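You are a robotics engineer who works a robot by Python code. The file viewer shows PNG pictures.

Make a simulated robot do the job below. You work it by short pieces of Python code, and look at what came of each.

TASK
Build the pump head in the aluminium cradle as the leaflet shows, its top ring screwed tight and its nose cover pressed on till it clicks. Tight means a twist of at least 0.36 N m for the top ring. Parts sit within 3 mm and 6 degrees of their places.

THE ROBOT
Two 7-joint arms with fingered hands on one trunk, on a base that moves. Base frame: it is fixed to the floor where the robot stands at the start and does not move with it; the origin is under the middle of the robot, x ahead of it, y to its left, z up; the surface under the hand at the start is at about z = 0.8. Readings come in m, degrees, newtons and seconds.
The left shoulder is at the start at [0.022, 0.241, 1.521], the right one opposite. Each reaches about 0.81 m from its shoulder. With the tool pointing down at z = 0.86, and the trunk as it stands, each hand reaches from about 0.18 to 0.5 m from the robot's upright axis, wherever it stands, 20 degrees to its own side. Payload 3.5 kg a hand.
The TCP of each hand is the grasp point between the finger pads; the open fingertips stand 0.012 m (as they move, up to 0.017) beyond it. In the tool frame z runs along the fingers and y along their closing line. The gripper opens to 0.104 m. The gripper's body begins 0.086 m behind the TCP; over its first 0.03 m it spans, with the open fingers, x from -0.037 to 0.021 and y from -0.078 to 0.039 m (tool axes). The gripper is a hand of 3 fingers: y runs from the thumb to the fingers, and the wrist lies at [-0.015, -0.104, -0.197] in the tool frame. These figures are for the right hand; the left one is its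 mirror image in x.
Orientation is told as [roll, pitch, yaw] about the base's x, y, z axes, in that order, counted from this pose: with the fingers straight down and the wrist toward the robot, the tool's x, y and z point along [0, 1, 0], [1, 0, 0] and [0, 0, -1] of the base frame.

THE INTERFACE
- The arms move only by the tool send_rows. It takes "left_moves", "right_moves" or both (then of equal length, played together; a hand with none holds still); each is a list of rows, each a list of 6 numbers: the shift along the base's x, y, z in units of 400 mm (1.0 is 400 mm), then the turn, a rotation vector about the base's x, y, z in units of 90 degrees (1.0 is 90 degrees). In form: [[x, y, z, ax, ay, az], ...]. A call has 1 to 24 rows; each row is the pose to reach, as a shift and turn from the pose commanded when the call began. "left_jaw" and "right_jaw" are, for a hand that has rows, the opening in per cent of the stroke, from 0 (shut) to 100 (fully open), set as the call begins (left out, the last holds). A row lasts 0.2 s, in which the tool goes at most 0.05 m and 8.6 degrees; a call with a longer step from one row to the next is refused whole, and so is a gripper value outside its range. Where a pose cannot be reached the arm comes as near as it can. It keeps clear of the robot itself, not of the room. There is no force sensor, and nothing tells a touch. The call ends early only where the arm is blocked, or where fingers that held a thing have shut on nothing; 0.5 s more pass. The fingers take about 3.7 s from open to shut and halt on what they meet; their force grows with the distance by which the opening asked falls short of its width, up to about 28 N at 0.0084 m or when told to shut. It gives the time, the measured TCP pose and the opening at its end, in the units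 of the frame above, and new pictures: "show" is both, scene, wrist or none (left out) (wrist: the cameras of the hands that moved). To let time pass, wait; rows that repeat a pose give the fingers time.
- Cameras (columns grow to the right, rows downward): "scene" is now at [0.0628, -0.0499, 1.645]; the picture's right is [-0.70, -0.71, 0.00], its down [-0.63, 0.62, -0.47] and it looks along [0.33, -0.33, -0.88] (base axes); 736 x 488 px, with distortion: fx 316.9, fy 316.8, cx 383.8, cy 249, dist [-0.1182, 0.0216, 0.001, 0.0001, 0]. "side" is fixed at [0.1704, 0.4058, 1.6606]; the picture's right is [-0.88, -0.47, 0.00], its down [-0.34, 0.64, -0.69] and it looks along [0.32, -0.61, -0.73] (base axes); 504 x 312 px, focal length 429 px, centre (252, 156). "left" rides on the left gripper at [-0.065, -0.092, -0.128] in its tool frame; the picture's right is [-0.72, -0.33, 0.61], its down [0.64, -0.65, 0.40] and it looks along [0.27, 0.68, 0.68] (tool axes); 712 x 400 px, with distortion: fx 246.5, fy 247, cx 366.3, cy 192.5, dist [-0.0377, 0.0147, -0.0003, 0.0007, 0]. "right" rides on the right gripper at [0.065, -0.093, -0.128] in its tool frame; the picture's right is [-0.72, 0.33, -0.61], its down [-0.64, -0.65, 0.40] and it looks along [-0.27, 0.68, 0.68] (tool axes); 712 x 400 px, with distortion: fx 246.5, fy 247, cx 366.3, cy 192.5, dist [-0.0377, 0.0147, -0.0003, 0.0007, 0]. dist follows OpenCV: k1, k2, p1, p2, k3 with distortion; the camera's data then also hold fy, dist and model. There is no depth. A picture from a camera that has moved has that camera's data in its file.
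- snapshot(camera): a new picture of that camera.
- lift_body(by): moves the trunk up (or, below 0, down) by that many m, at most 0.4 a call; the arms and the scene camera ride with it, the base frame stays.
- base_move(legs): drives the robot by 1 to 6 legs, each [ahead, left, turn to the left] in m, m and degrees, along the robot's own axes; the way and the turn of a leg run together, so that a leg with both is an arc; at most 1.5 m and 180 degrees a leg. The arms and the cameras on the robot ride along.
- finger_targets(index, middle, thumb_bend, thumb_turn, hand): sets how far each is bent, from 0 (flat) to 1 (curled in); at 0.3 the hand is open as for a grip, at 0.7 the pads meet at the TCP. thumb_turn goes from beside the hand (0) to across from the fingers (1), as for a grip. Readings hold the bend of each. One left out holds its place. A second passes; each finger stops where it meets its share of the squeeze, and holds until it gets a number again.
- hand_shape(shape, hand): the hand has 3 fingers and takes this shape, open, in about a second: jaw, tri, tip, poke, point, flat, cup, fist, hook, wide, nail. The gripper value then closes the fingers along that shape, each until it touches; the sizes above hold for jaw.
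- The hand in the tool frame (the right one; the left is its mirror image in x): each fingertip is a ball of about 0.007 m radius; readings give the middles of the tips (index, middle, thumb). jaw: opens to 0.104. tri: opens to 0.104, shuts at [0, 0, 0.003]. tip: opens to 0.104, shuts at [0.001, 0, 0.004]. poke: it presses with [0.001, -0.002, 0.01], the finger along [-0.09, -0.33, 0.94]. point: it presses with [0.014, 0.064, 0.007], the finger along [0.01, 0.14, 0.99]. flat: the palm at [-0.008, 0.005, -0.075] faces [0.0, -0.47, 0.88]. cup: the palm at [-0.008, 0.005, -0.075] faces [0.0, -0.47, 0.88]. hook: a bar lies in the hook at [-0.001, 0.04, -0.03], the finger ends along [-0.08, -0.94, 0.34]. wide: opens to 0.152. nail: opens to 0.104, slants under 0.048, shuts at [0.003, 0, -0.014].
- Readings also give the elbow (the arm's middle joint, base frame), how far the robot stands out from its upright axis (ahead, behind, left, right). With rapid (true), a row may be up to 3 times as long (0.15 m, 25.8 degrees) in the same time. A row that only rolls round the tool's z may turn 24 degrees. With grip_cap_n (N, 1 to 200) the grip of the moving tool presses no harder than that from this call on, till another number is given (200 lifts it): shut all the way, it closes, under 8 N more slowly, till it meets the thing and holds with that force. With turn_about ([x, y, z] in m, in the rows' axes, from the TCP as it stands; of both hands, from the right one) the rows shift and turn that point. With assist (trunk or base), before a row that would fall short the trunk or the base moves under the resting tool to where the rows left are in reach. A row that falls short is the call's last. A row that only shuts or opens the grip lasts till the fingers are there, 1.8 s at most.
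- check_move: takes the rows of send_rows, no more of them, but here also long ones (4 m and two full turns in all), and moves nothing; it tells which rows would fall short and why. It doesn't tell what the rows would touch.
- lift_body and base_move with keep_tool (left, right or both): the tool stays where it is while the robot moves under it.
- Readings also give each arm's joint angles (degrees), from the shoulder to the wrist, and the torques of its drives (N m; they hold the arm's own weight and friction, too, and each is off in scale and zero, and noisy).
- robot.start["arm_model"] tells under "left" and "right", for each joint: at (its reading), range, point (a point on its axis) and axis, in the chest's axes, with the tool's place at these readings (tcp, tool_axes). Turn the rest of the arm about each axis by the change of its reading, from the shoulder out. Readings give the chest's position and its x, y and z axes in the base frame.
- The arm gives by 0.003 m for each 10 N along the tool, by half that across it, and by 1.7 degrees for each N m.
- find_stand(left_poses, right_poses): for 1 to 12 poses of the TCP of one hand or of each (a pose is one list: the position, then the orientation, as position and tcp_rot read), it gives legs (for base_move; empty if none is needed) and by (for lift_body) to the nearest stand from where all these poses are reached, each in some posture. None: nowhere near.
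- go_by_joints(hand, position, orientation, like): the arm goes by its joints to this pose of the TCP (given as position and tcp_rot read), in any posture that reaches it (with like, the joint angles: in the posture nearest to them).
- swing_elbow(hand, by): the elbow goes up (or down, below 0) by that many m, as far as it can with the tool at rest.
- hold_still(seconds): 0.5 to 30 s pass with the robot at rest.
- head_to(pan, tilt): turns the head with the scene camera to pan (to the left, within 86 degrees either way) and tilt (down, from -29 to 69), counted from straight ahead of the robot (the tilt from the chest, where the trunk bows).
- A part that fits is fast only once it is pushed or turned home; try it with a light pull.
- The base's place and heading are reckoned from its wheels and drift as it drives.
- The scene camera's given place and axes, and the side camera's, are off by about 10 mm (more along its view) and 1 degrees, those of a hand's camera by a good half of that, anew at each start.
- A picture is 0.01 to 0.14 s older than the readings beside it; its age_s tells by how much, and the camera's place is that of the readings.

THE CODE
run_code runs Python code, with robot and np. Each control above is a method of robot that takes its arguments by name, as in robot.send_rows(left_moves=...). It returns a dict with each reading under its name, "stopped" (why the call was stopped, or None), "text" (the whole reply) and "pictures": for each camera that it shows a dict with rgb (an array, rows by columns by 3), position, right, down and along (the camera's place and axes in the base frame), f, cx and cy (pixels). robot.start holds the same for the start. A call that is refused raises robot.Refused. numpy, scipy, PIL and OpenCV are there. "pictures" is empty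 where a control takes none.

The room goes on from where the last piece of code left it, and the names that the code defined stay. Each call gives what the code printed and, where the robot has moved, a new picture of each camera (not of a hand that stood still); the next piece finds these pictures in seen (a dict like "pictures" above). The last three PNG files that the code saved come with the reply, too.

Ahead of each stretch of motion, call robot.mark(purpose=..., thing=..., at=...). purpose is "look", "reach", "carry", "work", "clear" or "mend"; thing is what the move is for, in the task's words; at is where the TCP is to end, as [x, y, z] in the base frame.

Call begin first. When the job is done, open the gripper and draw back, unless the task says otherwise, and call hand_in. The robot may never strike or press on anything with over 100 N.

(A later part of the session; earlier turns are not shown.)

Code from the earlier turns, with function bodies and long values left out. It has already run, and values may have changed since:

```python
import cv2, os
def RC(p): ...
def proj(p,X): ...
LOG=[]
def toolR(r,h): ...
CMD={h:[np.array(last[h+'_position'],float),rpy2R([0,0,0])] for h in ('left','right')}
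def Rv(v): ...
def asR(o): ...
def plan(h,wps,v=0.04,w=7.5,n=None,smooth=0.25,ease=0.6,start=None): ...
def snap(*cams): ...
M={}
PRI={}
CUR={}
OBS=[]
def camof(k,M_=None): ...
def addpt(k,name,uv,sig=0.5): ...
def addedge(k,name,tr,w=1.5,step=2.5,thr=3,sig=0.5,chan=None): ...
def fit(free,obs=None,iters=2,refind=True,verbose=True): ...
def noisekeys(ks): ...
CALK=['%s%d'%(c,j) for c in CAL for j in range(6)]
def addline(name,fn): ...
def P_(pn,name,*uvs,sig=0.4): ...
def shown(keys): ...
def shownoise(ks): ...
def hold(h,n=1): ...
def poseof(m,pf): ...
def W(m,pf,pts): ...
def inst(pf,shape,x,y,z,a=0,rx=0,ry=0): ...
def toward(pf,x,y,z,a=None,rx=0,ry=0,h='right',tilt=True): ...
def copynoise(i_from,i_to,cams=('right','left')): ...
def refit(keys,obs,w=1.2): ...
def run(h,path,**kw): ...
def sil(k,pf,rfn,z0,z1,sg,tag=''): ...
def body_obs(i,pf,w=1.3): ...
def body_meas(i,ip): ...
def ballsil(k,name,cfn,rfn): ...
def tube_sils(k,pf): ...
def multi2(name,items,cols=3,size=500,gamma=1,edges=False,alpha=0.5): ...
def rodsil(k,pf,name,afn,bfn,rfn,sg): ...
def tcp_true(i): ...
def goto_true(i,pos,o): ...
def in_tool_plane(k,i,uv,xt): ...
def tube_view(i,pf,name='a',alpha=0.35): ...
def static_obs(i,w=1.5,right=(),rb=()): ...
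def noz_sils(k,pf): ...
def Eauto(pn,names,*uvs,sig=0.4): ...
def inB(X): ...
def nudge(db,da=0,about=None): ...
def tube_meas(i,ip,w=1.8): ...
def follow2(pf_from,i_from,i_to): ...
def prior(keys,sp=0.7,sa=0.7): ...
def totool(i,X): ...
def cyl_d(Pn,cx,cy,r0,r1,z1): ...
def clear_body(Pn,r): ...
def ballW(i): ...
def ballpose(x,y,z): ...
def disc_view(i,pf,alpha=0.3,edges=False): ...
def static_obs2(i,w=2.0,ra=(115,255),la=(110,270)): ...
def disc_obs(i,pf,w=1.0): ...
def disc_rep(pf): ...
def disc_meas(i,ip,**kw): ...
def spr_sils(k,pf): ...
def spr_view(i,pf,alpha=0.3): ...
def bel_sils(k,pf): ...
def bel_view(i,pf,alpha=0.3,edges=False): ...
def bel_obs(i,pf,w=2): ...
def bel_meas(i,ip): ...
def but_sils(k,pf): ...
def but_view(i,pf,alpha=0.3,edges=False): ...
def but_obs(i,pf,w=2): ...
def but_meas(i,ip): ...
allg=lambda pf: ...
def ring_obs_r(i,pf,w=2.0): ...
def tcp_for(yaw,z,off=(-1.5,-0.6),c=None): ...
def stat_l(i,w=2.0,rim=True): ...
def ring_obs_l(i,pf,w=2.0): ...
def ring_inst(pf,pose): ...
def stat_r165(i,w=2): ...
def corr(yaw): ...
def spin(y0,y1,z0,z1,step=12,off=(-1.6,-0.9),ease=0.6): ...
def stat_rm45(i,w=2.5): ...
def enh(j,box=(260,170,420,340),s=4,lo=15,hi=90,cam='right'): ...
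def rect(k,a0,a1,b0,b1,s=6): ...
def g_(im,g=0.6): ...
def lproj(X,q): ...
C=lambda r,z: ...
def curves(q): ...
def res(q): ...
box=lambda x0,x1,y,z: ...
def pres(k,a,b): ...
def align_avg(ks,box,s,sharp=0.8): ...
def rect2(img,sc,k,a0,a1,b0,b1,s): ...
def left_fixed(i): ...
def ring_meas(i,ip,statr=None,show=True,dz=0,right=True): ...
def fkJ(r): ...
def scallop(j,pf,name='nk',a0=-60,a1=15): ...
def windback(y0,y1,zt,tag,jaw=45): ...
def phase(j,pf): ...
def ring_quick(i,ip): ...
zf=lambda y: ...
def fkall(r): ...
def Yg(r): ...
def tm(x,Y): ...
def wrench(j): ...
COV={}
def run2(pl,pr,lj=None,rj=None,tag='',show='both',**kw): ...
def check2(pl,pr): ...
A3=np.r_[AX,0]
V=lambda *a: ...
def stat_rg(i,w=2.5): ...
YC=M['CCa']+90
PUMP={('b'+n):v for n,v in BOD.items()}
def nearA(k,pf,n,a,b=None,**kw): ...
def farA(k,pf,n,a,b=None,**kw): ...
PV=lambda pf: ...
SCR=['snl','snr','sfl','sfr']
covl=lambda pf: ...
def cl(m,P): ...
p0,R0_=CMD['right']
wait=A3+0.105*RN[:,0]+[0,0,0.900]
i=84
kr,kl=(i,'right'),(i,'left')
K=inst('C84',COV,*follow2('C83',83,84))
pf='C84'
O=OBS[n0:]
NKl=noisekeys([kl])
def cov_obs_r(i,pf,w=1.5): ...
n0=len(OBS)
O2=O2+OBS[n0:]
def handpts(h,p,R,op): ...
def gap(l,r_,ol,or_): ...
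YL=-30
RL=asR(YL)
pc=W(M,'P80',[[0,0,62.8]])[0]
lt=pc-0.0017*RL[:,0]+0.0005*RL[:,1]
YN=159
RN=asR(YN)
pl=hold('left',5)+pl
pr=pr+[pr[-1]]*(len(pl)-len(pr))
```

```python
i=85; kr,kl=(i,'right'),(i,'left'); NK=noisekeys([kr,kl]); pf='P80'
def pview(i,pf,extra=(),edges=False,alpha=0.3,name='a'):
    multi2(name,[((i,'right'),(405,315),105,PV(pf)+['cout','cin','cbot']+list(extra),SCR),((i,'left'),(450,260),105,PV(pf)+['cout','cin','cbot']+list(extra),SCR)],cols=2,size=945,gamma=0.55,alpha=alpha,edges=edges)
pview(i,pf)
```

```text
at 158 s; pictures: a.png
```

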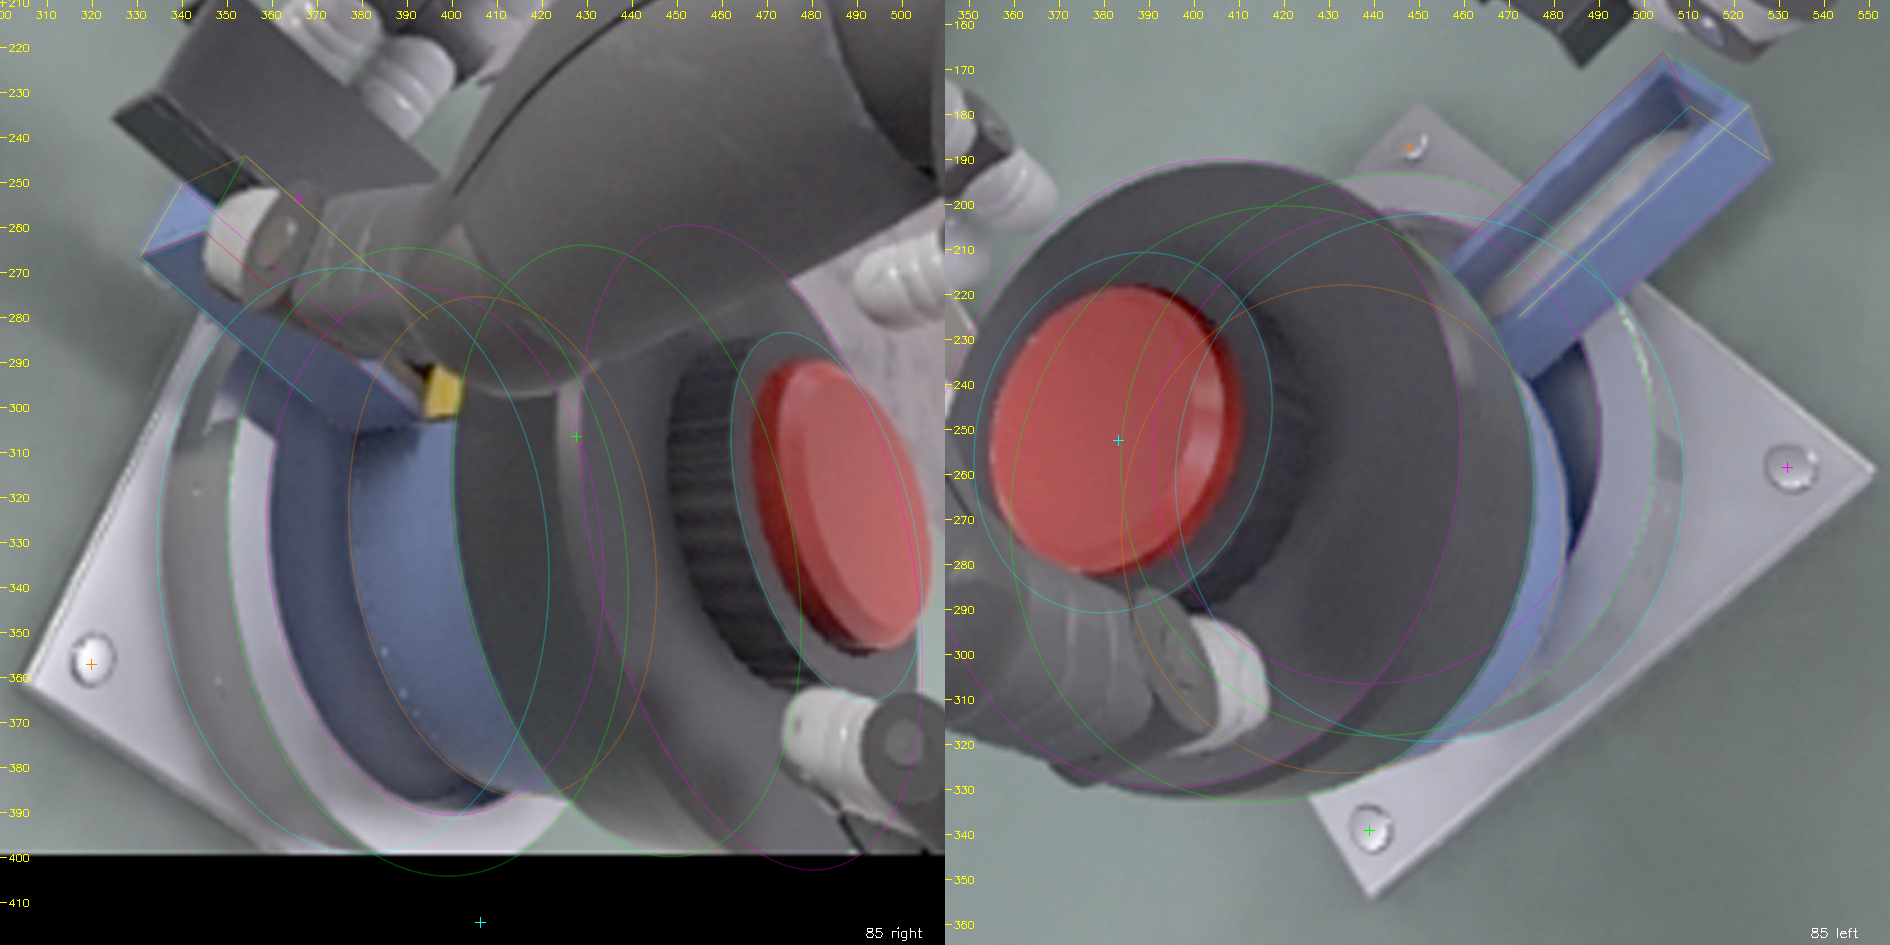

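```python
print([n for n in CUR if not n[0].isupper()])
M.update(plh=65.0,plh2=64.5,scr=5.0,scz=807.0)
for nm,(ax_,sgn) in dict(px=(0,1),mx=(0,-1),py=(1,1),my=(1,-1)).items():
    for lv,zk,hk in(('b','tz','plh'),('t','cpz','plh2')):
        addline('pl'+lv+nm,lambda m,ax_=ax_,sgn=sgn,zk=zk,hk=hk: cl(m,[[sgn*m[hk],s*64,m[zk]] if ax_==0 else [s*64,sgn*m[hk],m[zk]] for s in(-1,1)]))
def stat2(i,w=2.0,right=True,left=True):
    n0=len(OBS); kr,kl=(i,'right'),(i,'left')
    if right:
        addedge(kr,'cout',(-98,-5),w=w); addedge(kr,'cin',(-95,-5),w=w); addedge(kr,'plbpx',(0.68,0.97),w=w); addedge(kr,'plbpy',(0.6,0.97),w=w)
    if left:
        addedge(kl,'cout',(-185,-130),w=w); addedge(kl,'cin',(-180,-135),w=w); addedge(kl,'plbmy',(0.03,0.97),w=w); addedge(kl,'pltpx',(0.03,0.4),w=w); addedge(kl,'pltpx',(0.8,0.97),w=w); addedge(kl,'pltmx',(0.02,0.13),w=w)
    return OBS[n0:]
def pump_obs(i,pf,w=2.0,bbot=True,right=True,left=True):
    n0=len(OBS); kr,kl=(i,'right'),(i,'left')
    if right:
        addedge(kr,pf+'bot',(20,115),w=w); addedge(kr,pf+'nk',(10,70),w=w); addedge(kr,pf+'co',(10,70),w=w); addedge(kr,pf+'top',(35,90),w=min(w,1.5))
        addedge(kr,pf+'bnbl',(0.4,0.95),w=w,step=1.5); addedge(kr,pf+'bneb',(0.1,0.9),w=w,step=1.5); addedge(kr,pf+'bnvl',(0.1,0.8),w=w,step=1.5)
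    if left:
        nearA(kl,pf,'bot',65,65,w=w); nearA(kl,pf,'nk',10,60,w=w); nearA(kl,pf,'co',10,70,w=w); farA(kl,pf,'sk',110,-60,w=w)
        if bbot: nearA(kl,pf,'bbot',10,35,w=w)
        for n in('bnol','bnir','bnbr','bnet','bnvr','bnei'): addedge(kl,pf+n,(0.2,0.9),w=w,step=1.5)
    return OBS[n0:]
n0=len(OBS); P_('a','sfr',(93,659),(1413,146)); P_('a','snr',(1792,468)); P_('a','snl',(1371,829)); O=OBS[n0:]+stat2(i)
refit(NK+['plh','plh2'],O)
KP=inst('P85',PUMP,*[M['P80'+s] for s in('x','y','z','a','rx','ry')]); pf='P85'
O2=pump_obs(i,pf); refit(KP,O2); fit(KP+NK+['plh','plh2','ZR'],O+O2); shownoise([kr,kl])
def ltrue(i):
    k=(i,'left'); p=camof(k); m={kk:M[kk] for kk in CALK}; q=camof(k,m); r=LOG[i][1]; t=np.array(r['left_position']); R=toolR(r,'left')
    D=RC(p).T@RC(q); return p['position']+D@(t-q['position']),D@R
def toltool(i,X):
    t,R=ltrue(i); return (np.atleast_2d(X)-t)@R*1000
print('collar foot in left tool',toltool(i,W(M,pf,[[0,0,M['ZR']+M['Gh2']]])))
t,R=ltrue(i); tips=t+np.array(LOG[i][1]['left_fingertips'])@R.T
multi2('a',[((i,'right'),(405,315),105,PV(pf)+['cout','cin'],SCR+list(tips)),((i,'left'),(450,260),105,PV(pf)+['cout','cin'],SCR+list(tips))],cols=2,size=945,gamma=0.55,alpha=0.2,edges=True)
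```

```text
['ball', 'fl', 'fr', 'lc', 'nl', 'nr', 'red', 's1', 's2', 'cin', 'cout', 'cfl', 'cbot', 'bout', 'bin', 'bbot', 'sfr', 'snr', 'snl', 'sfl', 'kif', 'kin', 'kof', 'kon', 'ntf', 'ntn', 'nbn', 'ydisc', 'ypost', 'ywell', 'head', 'stop', 'sbot', 'win', 'wout', 'wbot', 'rtop', 'rfl', 'gtop', 'gbot', 'gco', 'gci', 'ytl', 'ytr', 'tend', 'kin_', 'kout', 'ein', 'eout', 'p1', 'p2', 'nol', 'nor', 'nil', 'nir', 'nend', 'nhole', 'sl1', 'sl2', 'bs0right', 'bs2right', 'bs3right', 'bs4right', 'bs16right', 'bs20right', 'bs1left', 'bs2left', 'bs21right', 'ywo', 'ypb', 'bs22right', 'bs22left', 'bs23right', 'bs23left', 'bAB', 'bAC', 'wc', 'wb2', 'wib', 'rt0', 'rt1', 'rfb', 'rneck']
P85x=426.59(0.12) P85y=-170.58(0.13) P85z=831.08(0.26) P85a=-113.95(0.08) P85rx=-0.50(0.14) P85ry=-0.12(0.11) plh=62.77(0.07) plh2=64.86(0.13) ZR=35.31(0.18)
85ri:cout n39 -0.09/0.10 | 85ri:cin n37 -0.10/0.11 | 85ri:plbpx n19 0.11/0.11 | 85ri:plbpy n18 -0.29/0.29 | 85le:cout n27 -0.11/0.32 | 85le:cin n19 0.38/0.38 | 85le:plbmy n55 -0.10/0.21 | 85le:pltpx n24 -0.09/0.09 | 85le:pltpx n7 -0.01/0.09 | 85le:pltmx n7 -0.73/0.73 | 85ri:P85bot n37 0.11/0.11 | 85ri:P85nk n18 -0.04/0.18 | 85ri:P85co n19 0.01/0.10 | 85ri:P85top n17 0.01/0.11 | 85ri:P85bnbl n18 0.08/0.08 | 85ri:P85bneb n9 -0.34/0.34 | 85ri:P85bnvl n8 -0.04/0.04 | 85le:P85bot n61 0.08/0.08 | 85le:P85nk n14 0.08/0.25 | 85le:P85co n22 -0.12/0.12 | 85le:P85sk n20 0.40/0.40 | 85le:P85bbot n20 0.10/0.10 | 85le:P85bnol n31 0.10/0.10 | 85le:P85bnir n31 0.20/0.20 | 85le:P85bnbr n26 -0.70/0.70 | 85le:P85bnet n11 -0.21/0.21 | 85le:P85bnvr n6 -0.11/0.11 | 85le:P85bnei n8 0.04/0.05
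(85, 'right') [-0.05  0.54 -0.27  0.04  0.02 -0.07]
(85, 'left') [ 0.38 -0.13 -0.54  0.11  0.34  0.16]
collar foot in left tool [[ 1.1298  0.8745 27.8923]]
at 158 s; pictures: a.png
```

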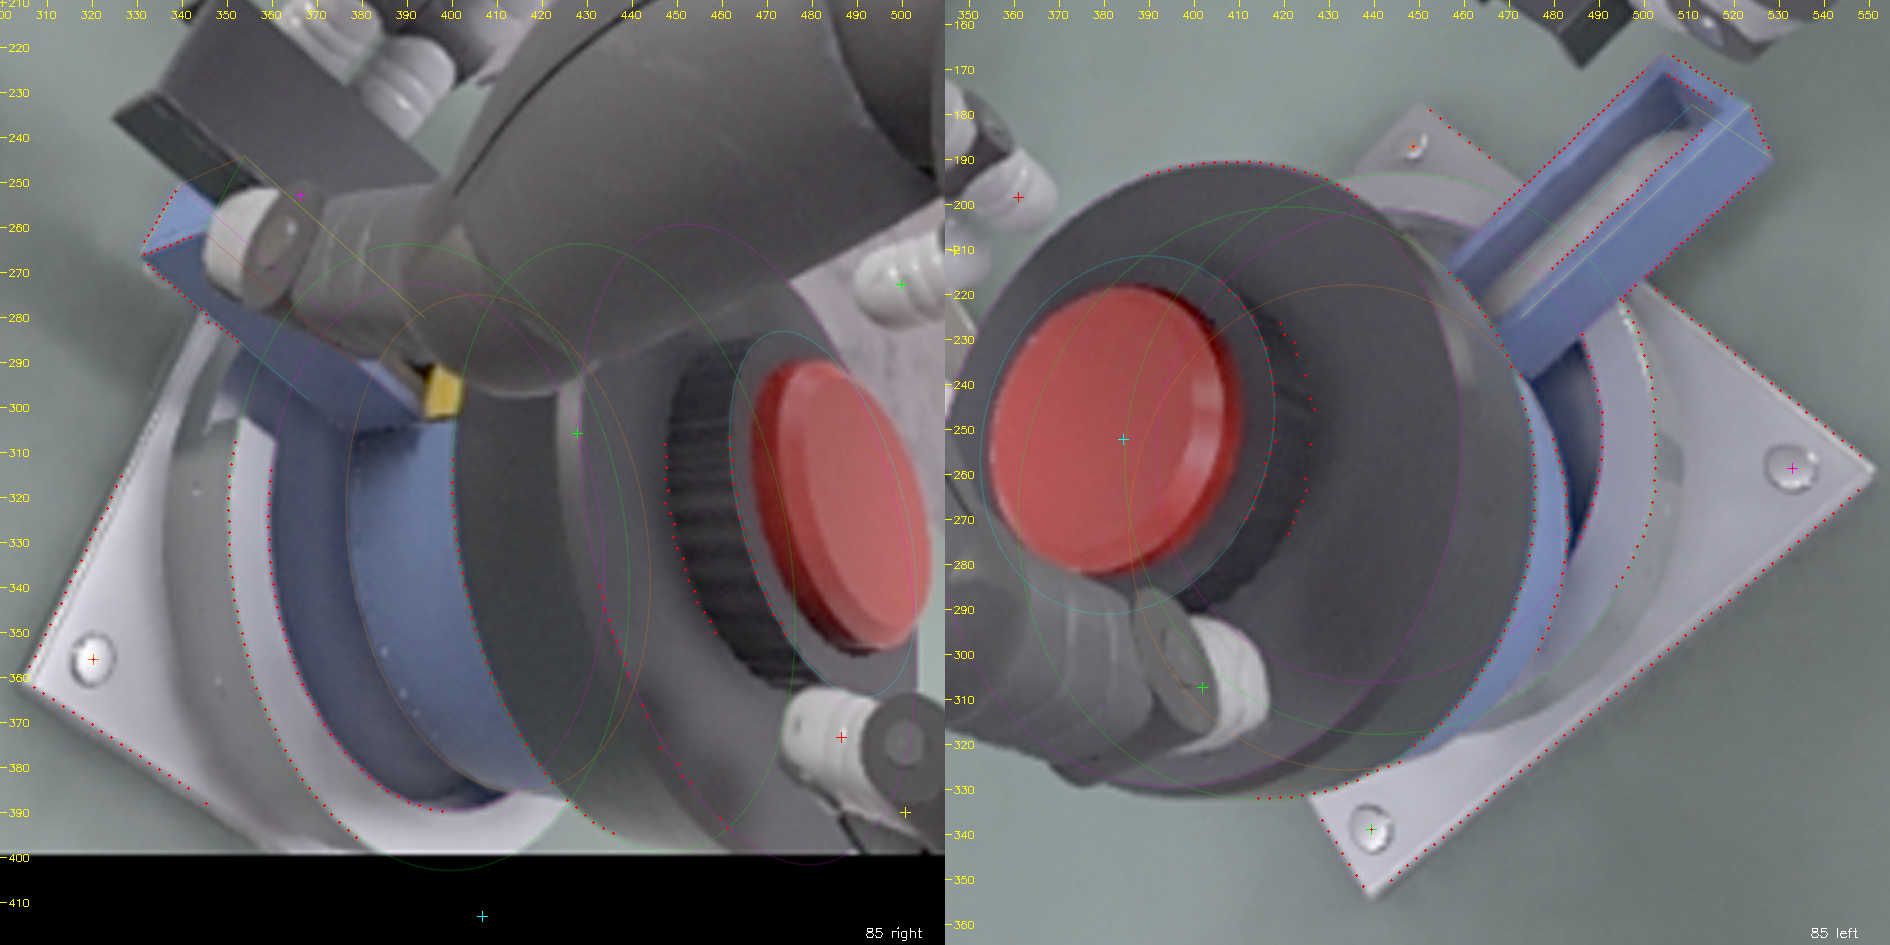

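```python
p0,R0_=CMD['left']
run('left',plan('left',[(p0+R0_@V(-0.5,1.2,13.5)/1000,None)],v=0.008),jaw=66,tag='left at collar',show='wrist'); snap('right')
def track_screws(i,i0=85):
    n0=len(OBS)
    for cam,ns in(('right',['sfr']),('left',['snr','snl','sfr'])):
        for n in ns:
            u0=proj(camof((i0,cam)),CUR[n](M))[0]; u1=proj(camof((i,cam)),CUR[n](M))[0]
            g=lambda j,u:cv2.warpAffine(LOG[j][2][cam]['rgb'].mean(2).astype(np.float32),np.array([[.25,0,u[0]-10],[0,.25,u[1]-10]]),(81,81),flags=cv2.INTER_CUBIC+cv2.WARP_INVERSE_MAP)
            c=cv2.matchTemplate(g(i,u1),g(i0,u0)[14:-14,14:-14],cv2.TM_CCOEFF_NORMED); _,mx,_,loc=cv2.minMaxLoc(c)
            if mx>0.7 and 0<min(loc) and max(loc)<28: addpt((i,cam),n,u1+(np.array(loc)-14)/4,0.3)
    return OBS[n0:]
def followL(pf_from,i_from,i_to):
    R,t=poseof(M,pf_from); (pa,Ra),(pb,Rb)=ltrue(i_from),ltrue(i_to)
    D=Rb@Ra.T; t2=D@(t-pa*1000)+pb*1000; R2=D@R
    zz=R2[:,2]; tilt=np.cross([0,0,1],zz); s=np.linalg.norm(tilt); tilt=tilt*(np.arcsin(s)/s if s>1e-9 else 1); Ry=Rv(tilt).T@R2
    return (*t2,np.degrees(np.arctan2(Ry[1,0],Ry[0,0])),*np.degrees(tilt[:2]))
POSE=lambda pf:[M[pf+s] for s in('x','y','z','a','rx','ry')]
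def pump_meas(i,ip,follow=True,bbot=True,init=None,w=2.5):
    NK=copynoise(ip,i); O=stat2(i,2.5); refit(NK,O); O=O+track_screws(i); refit(NK,O); pf='P%d'%i
    KP=inst(pf,PUMP,*(init if init is not None else followL('P%d'%ip,ip,i) if follow else POSE('P%d'%ip))); print('pred',np.round(POSE(pf),1))
    O2=pump_obs(i,pf,w,bbot); refit(KP,O2); fit(KP+NK,O+O2,verbose=False); shown(KP); shownoise([(i,'right'),(i,'left')])
    print('collar foot in left tool',toltool(i,W(M,pf,[[0,0,M['ZR']+M['Gh2']],[0,0,0]])).round(1).tolist()); pview(i,pf,edges=True,alpha=0.2)
pump_meas(86,85,follow=False)
```

```text
LOG 86 left at collar rows 3 cmd [ 0.4265 -0.1733  0.9099] [  0.   0. -30.] err mm [-0.7  1.7 -1.4]
t=158.5 stopped=None
 left pos [0.4258, -0.1716, 0.9085] rot [0.0, 0.0, -30.2] w 0.0677 q [74.3, -7.6, -93.0, 84.3, 34.6, -72.4, 68.7]
   tips [[-0.0056, 0.0415, 0.0041], [0.0122, 0.0411, 0.0039], [0.0004, -0.0419, 0.0029]] bend [0.44, 0.44, 0.45, 0.99]
   tq [10.83, -3.11, 7.88, 2.77, -0.61, 0.3, 0.06]
 chest [0.0371, 0.0005, 1.2389] base [-0.0013, 0.0015, -0.1]
pred [ 426.6 -170.6  831.1 -113.9   -0.5   -0.1]
P86x=426.6 P86y=-170.6 P86z=831.0 P86a=-114.0 P86rx=-0.5 P86ry=-0.2
(86, 'right') [-0.11  0.32 -0.34  0.02  0.02 -0.04]
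(86, 'left') [ 0.56 -0.09 -0.61  0.13  0.31  0.14]
collar foot in left tool [[1.4, 0.2, 14.9], [0.9, 0.5, 78.0]]
at 159 s; pictures: scene, left, side, a.png
```

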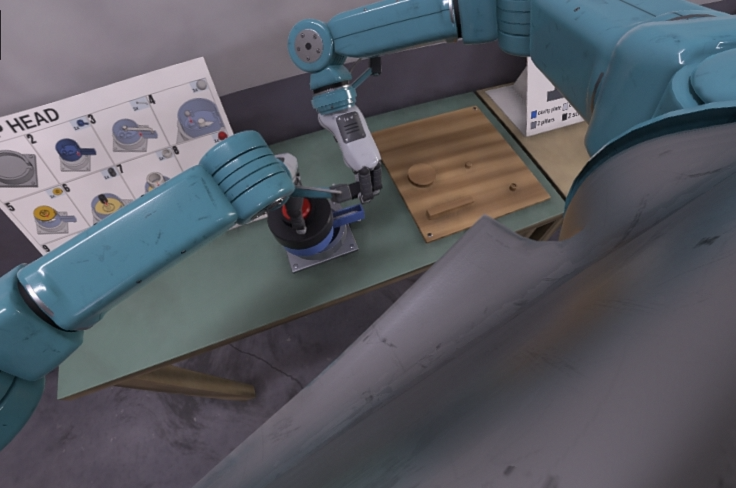

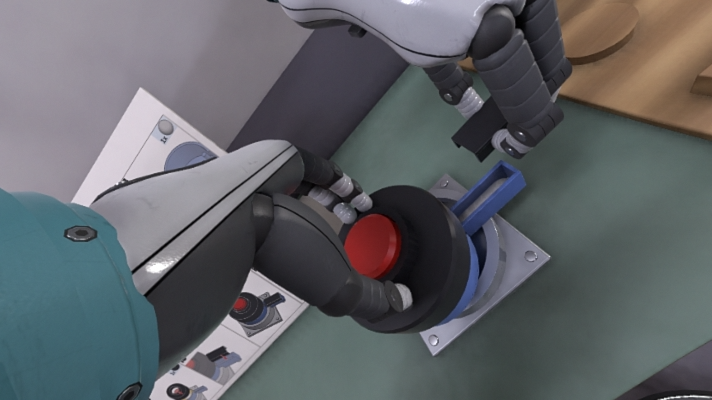

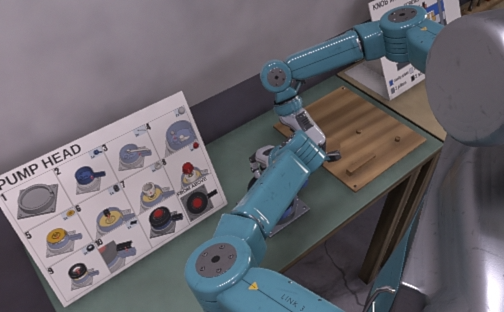

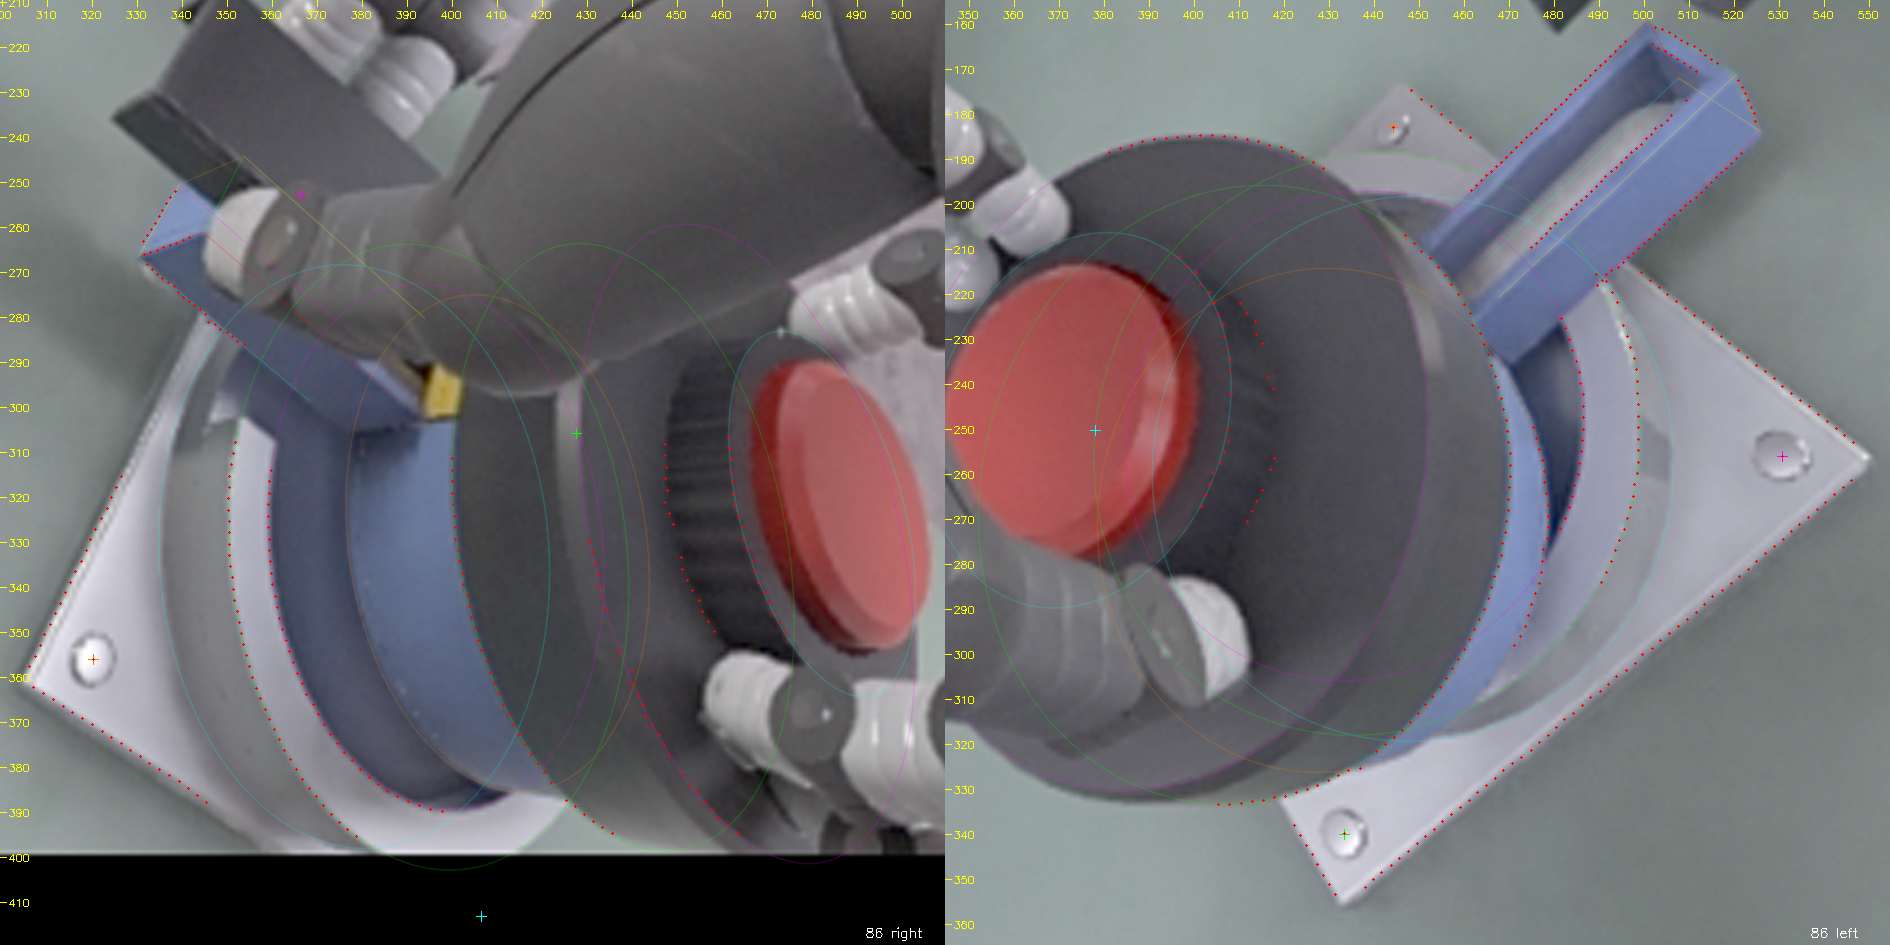

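```python
p0,R0_=CMD['left']
run('left',[(p0+R0_@V(-0.2,0.4,0.9)/1000,R0_)]*4,jaw=0,grip_cap_n=20,tag='left grips collar',show='wrist'); snap('right')
pump_meas(87,86,follow=False)
```

```text
LOG 87 left grips collar rows 4 cmd [ 0.4267 -0.1737  0.909 ] [  0.   0. -30.] err mm [-0.1  2.5 -0.3]
t=159.8 stopped=None
 left pos [0.4266, -0.1712, 0.9087] rot [0.0, 0.1, -30.2] w 0.0524 q [74.2, -7.6, -93.1, 84.3, 34.6, -72.3, 68.7]
   tips [[-0.0067, 0.0319, 0.0047], [0.0109, 0.032, 0.004], [0.0004, -0.0357, 0.0039]] bend [0.51, 0.51, 0.5, 1.0]
   tq [11.02, -3.62, 8.11, 2.86, -0.64, 0.24, 0.11]
 chest [0.037, 0.0004, 1.2389] base [-0.0013, 0.0015, -0.1]
pred [ 426.6 -170.6  831.  -114.    -0.5   -0.2]
P87x=425.6 P87y=-169.9 P87z=831.3 P87a=-113.8 P87rx=-0.4 P87ry=0.0
(87, 'right') [-0.1   0.39 -0.33  0.03 -0.01 -0.09]
(87, 'left') [ 1.69 -0.16 -0.13  0.09  0.3   0.16]
collar foot in left tool [[1.6, -1.3, 13.9], [1.1, -1.2, 77.0]]
at 160 s; pictures: scene, left, side, a.png
```

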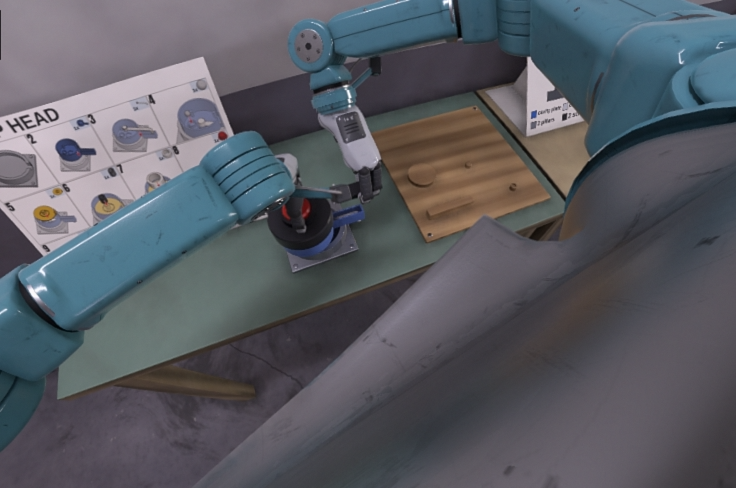

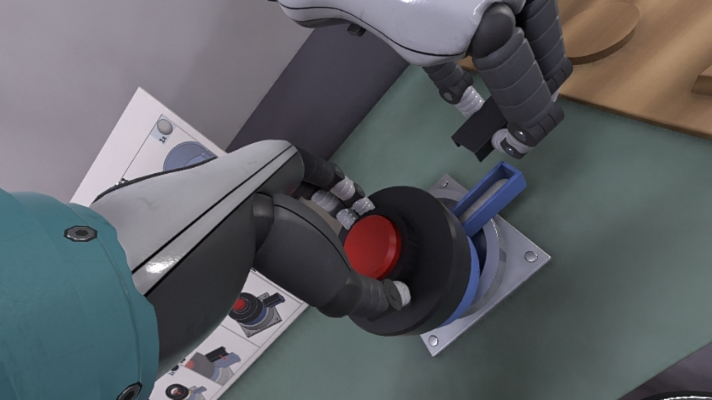

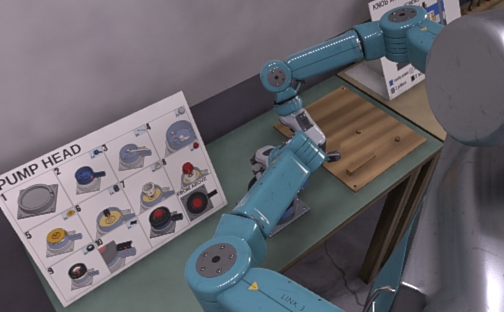

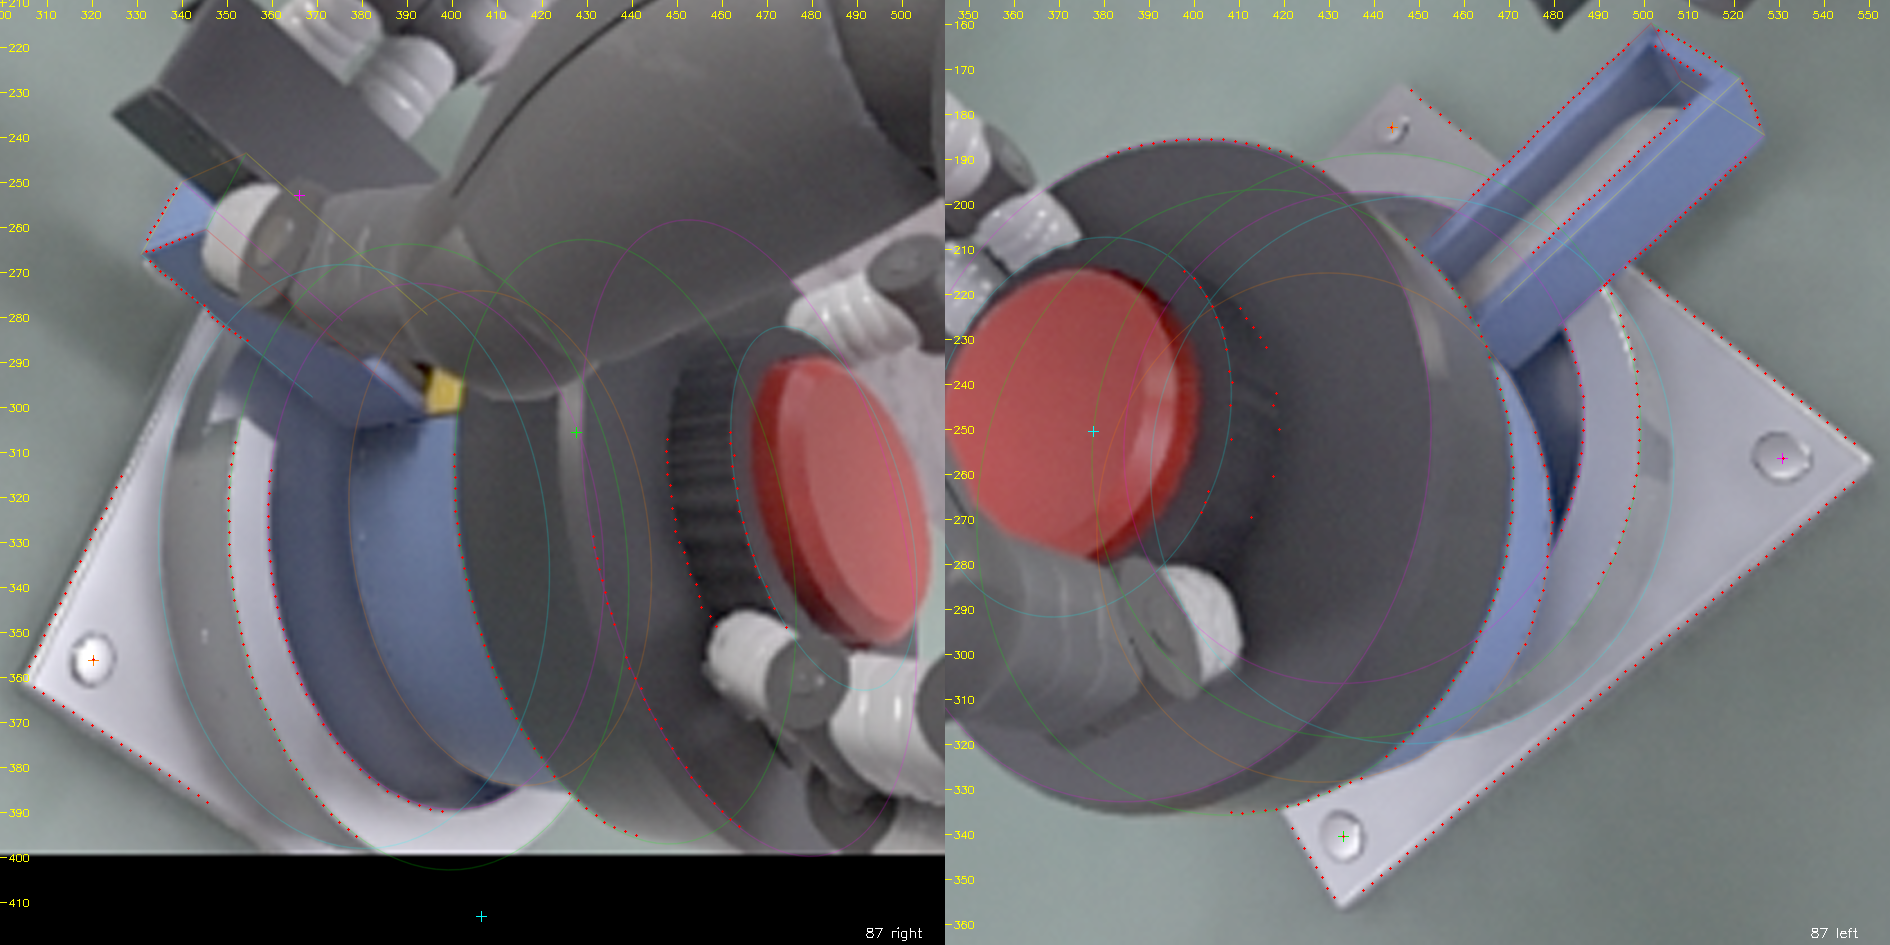

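```python
p0,R0_=CMD['left']
pb,Rb=toward('P87',428.4,-188.7,835.0,a=-112.9,h='left',tilt=False)
robot.mark(purpose='mend',thing='pump body back into the cradle',at=[float(x) for x in pb-[0,0,0.0155]])
run('left',plan('left',[(p0+[0.0002,-0.001,0.004],None,0.004),(pb,Rb,0.007)],smooth=0.1,ease=0.8),jaw=0,tag='pump over pocket',show='wrist'); snap('right')
pump_meas(88,87)
```

```text
LOG 88 pump over pocket rows 4 cmd [ 0.4296 -0.1925  0.9127] [  0.    0.  -29.1] err mm [-0.6  0.5 -0.5]
t=161.0 stopped=None
 left pos [0.429, -0.192, 0.9122] rot [0.0, -0.1, -29.1] w 0.0486 q [74.1, -11.6, -92.3, 79.3, 34.5, -72.3, 68.4]
   tips [[-0.0062, 0.0308, 0.0044], [0.0112, 0.031, 0.0039], [-0.0007, -0.0353, 0.0028]] bend [0.51, 0.52, 0.52, 1.0]
   tq [11.64, -3.33, 9.12, 3.06, -0.8, 0.36, 0.06]
 chest [0.0372, 0.0003, 1.2389] base [-0.0013, 0.0015, -0.1]
pred [ 428.4 -189.9  834.7 -112.9   -0.4   -0.1]
P88x=429.2 P88y=-189.3 P88z=835.3 P88a=-111.9 P88rx=0.4 P88ry=-0.6
(88, 'right') [-0.47  0.72 -0.13 -0.01 -0.02 -0.03]
(88, 'left') [ 0.96  0.6  -0.72  0.02  0.3   0.01]
collar foot in left tool [[1.6, -0.6, 14.0], [2.0, -0.6, 77.1]]
at 161 s; pictures: scene, left, side, a.png
```

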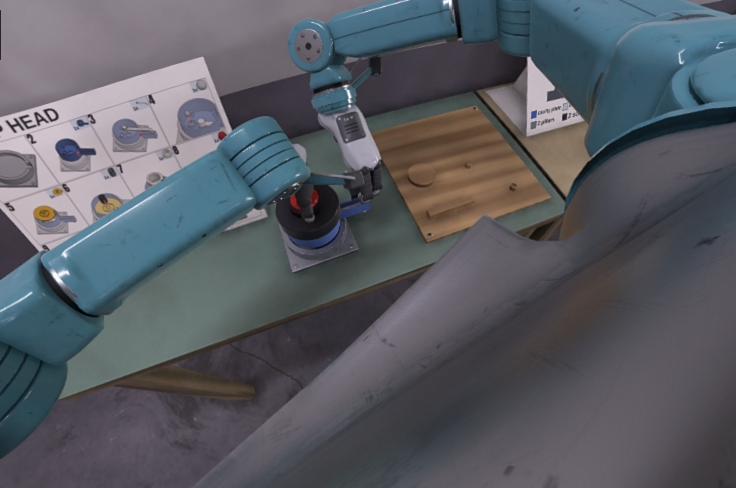

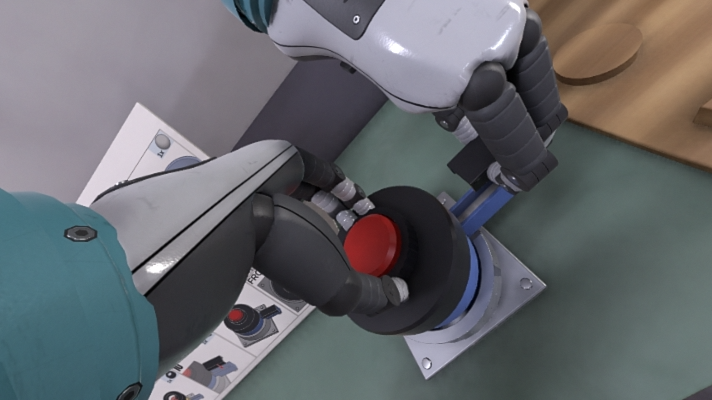

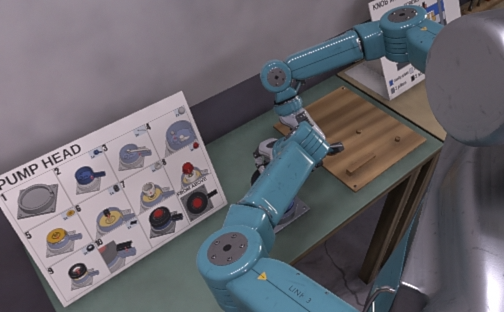

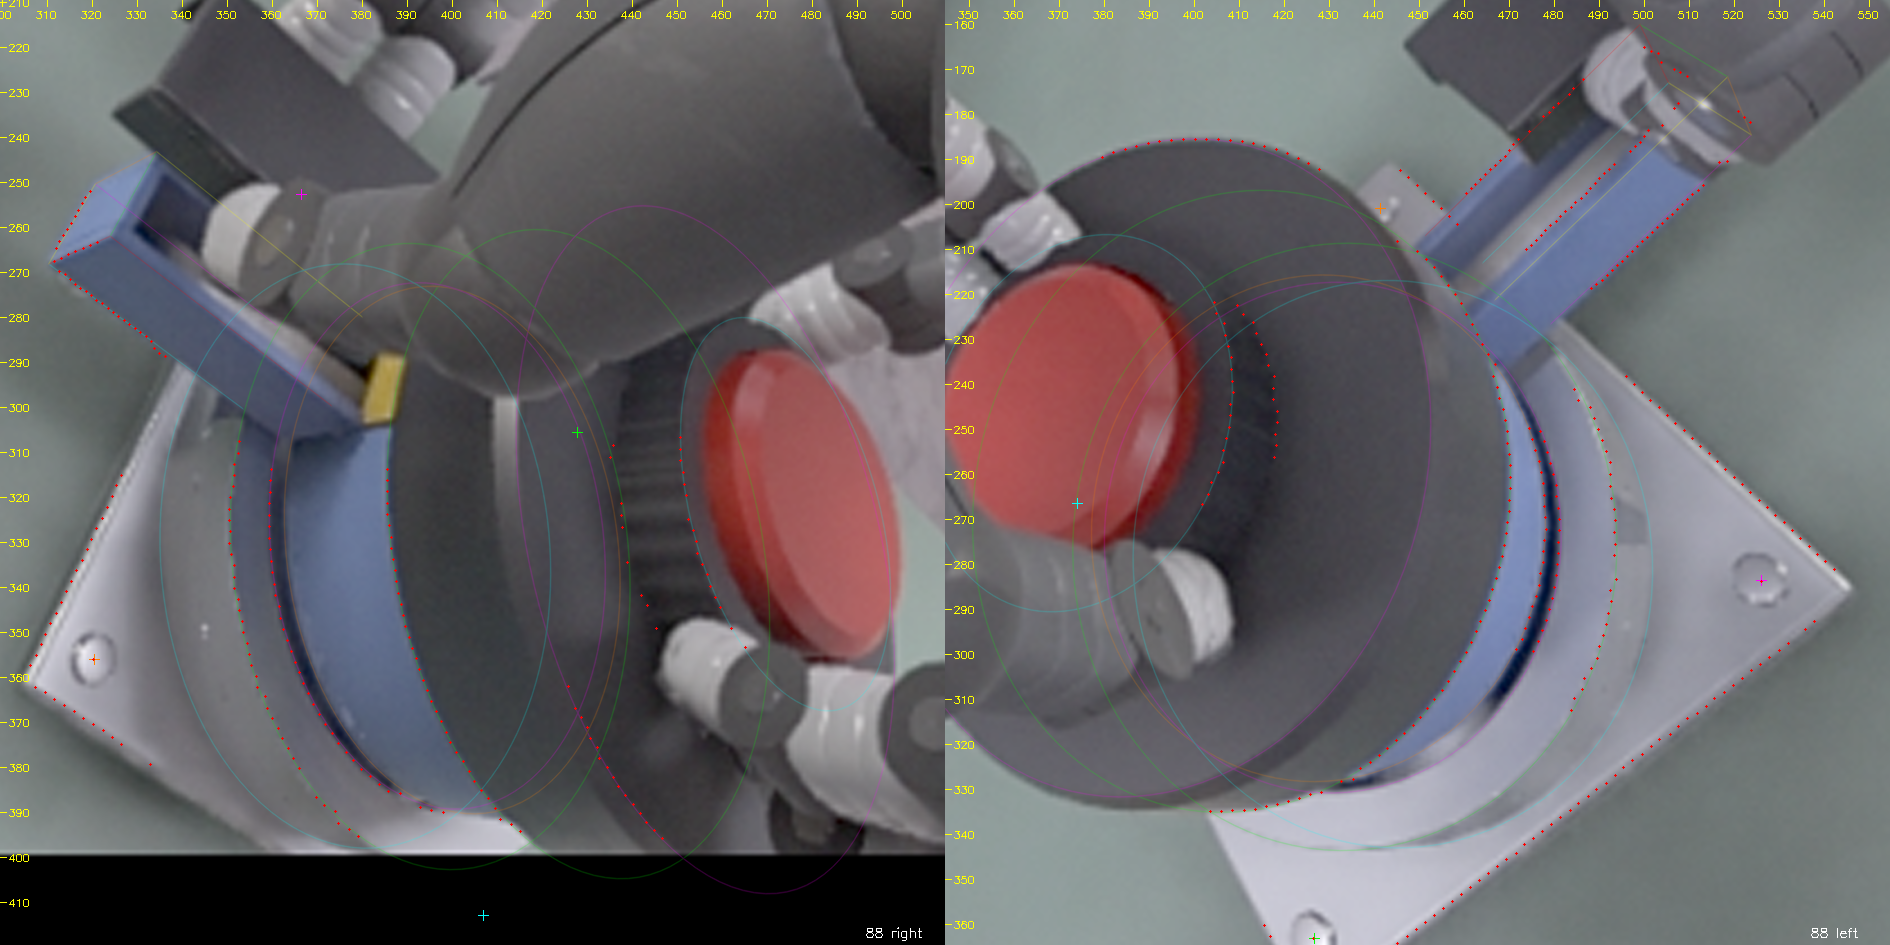

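```python
pa,Ra=toward('P88',428.4,-188.8,833.0,a=-112.9,h='left',tilt=False); pb=pa-[0,0,0.0062]
run('left',plan('left',[(pa,Ra,0.0025),(pb,Ra,0.0035)],smooth=0.0,ease=1),jaw=0,tag='pump entering',show='wrist'); snap('right')
def pump_obs(i,pf,w=2.0,bbot=True,right=True,left=True):
    n0=len(OBS); kr,kl=(i,'right'),(i,'left')
    if right:
        addedge(kr,pf+'bot',(20,115),w=w); addedge(kr,pf+'nk',(10,60),w=w); addedge(kr,pf+'co',(10,60),w=w); addedge(kr,pf+'top',(35,90),w=min(w,1.5))
        for n,tr in(('bnbl',(0.4,0.95)),('bneb',(0.1,0.9)),('bnvl',(0.1,0.9)),('bnvr',(0.1,0.8)),('bnei',(0.1,0.9)),('bnil',(0.75,0.95)),('bnol',(0.1,0.9))): addedge(kr,pf+n,tr,w=min(w,2),step=1.5)
    if left:
        nearA(kl,pf,'bot',65,65,w=w); nearA(kl,pf,'nk',10,60,w=w); nearA(kl,pf,'co',10,70,w=w); farA(kl,pf,'sk',110,-60,w=w)
        if bbot: nearA(kl,pf,'bbot',10,35,w=w)
        for n,tr in(('bnol',(0.05,0.4)),('bnir',(0.1,0.7)),('bnbr',(0.1,0.7))): addedge(kl,pf+n,tr,w=w,step=1.5)
    return OBS[n0:]
pump_meas(89,88,bbot=False)
```

```text
LOG 89 pump entering rows 3 cmd [ 0.4287 -0.192   0.9043] [  0.    0.  -30.1] err mm [-1.3  2.5 -1.4]
t=162.0 stopped=None
 left pos [0.4274, -0.1895, 0.9029] rot [0.0, -0.2, -29.9] w 0.0486 q [73.3, -11.3, -93.0, 78.9, 33.8, -71.0, 67.9]
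   tips [[-0.0062, 0.0308, 0.0044], [0.0112, 0.031, 0.0039], [-0.0007, -0.0353, 0.0028]] bend [0.51, 0.52, 0.52, 1.0]
   tq [11.69, -3.91, 8.8, 3.5, -0.78, 0.37, 0.13]
 chest [0.0372, 0.0003, 1.2389] base [-0.0013, 0.0015, -0.1]
pred [ 428.7 -189.5  824.7 -112.7    0.1   -0.5]
P89x=428.5 P89y=-189.3 P89z=826.2 P89a=-112.9 P89rx=0.2 P89ry=-0.7
(89, 'right') [-0.66  0.87  0.   -0.01 -0.03 -0.02]
(89, 'left') [ 1.21 -1.01  0.01 -0.15  0.2   0.19]
collar foot in left tool [[1.5, -0.7, 13.7], [2.2, -0.6, 76.8]]
at 162 s; pictures: scene, left, side, a.png
```

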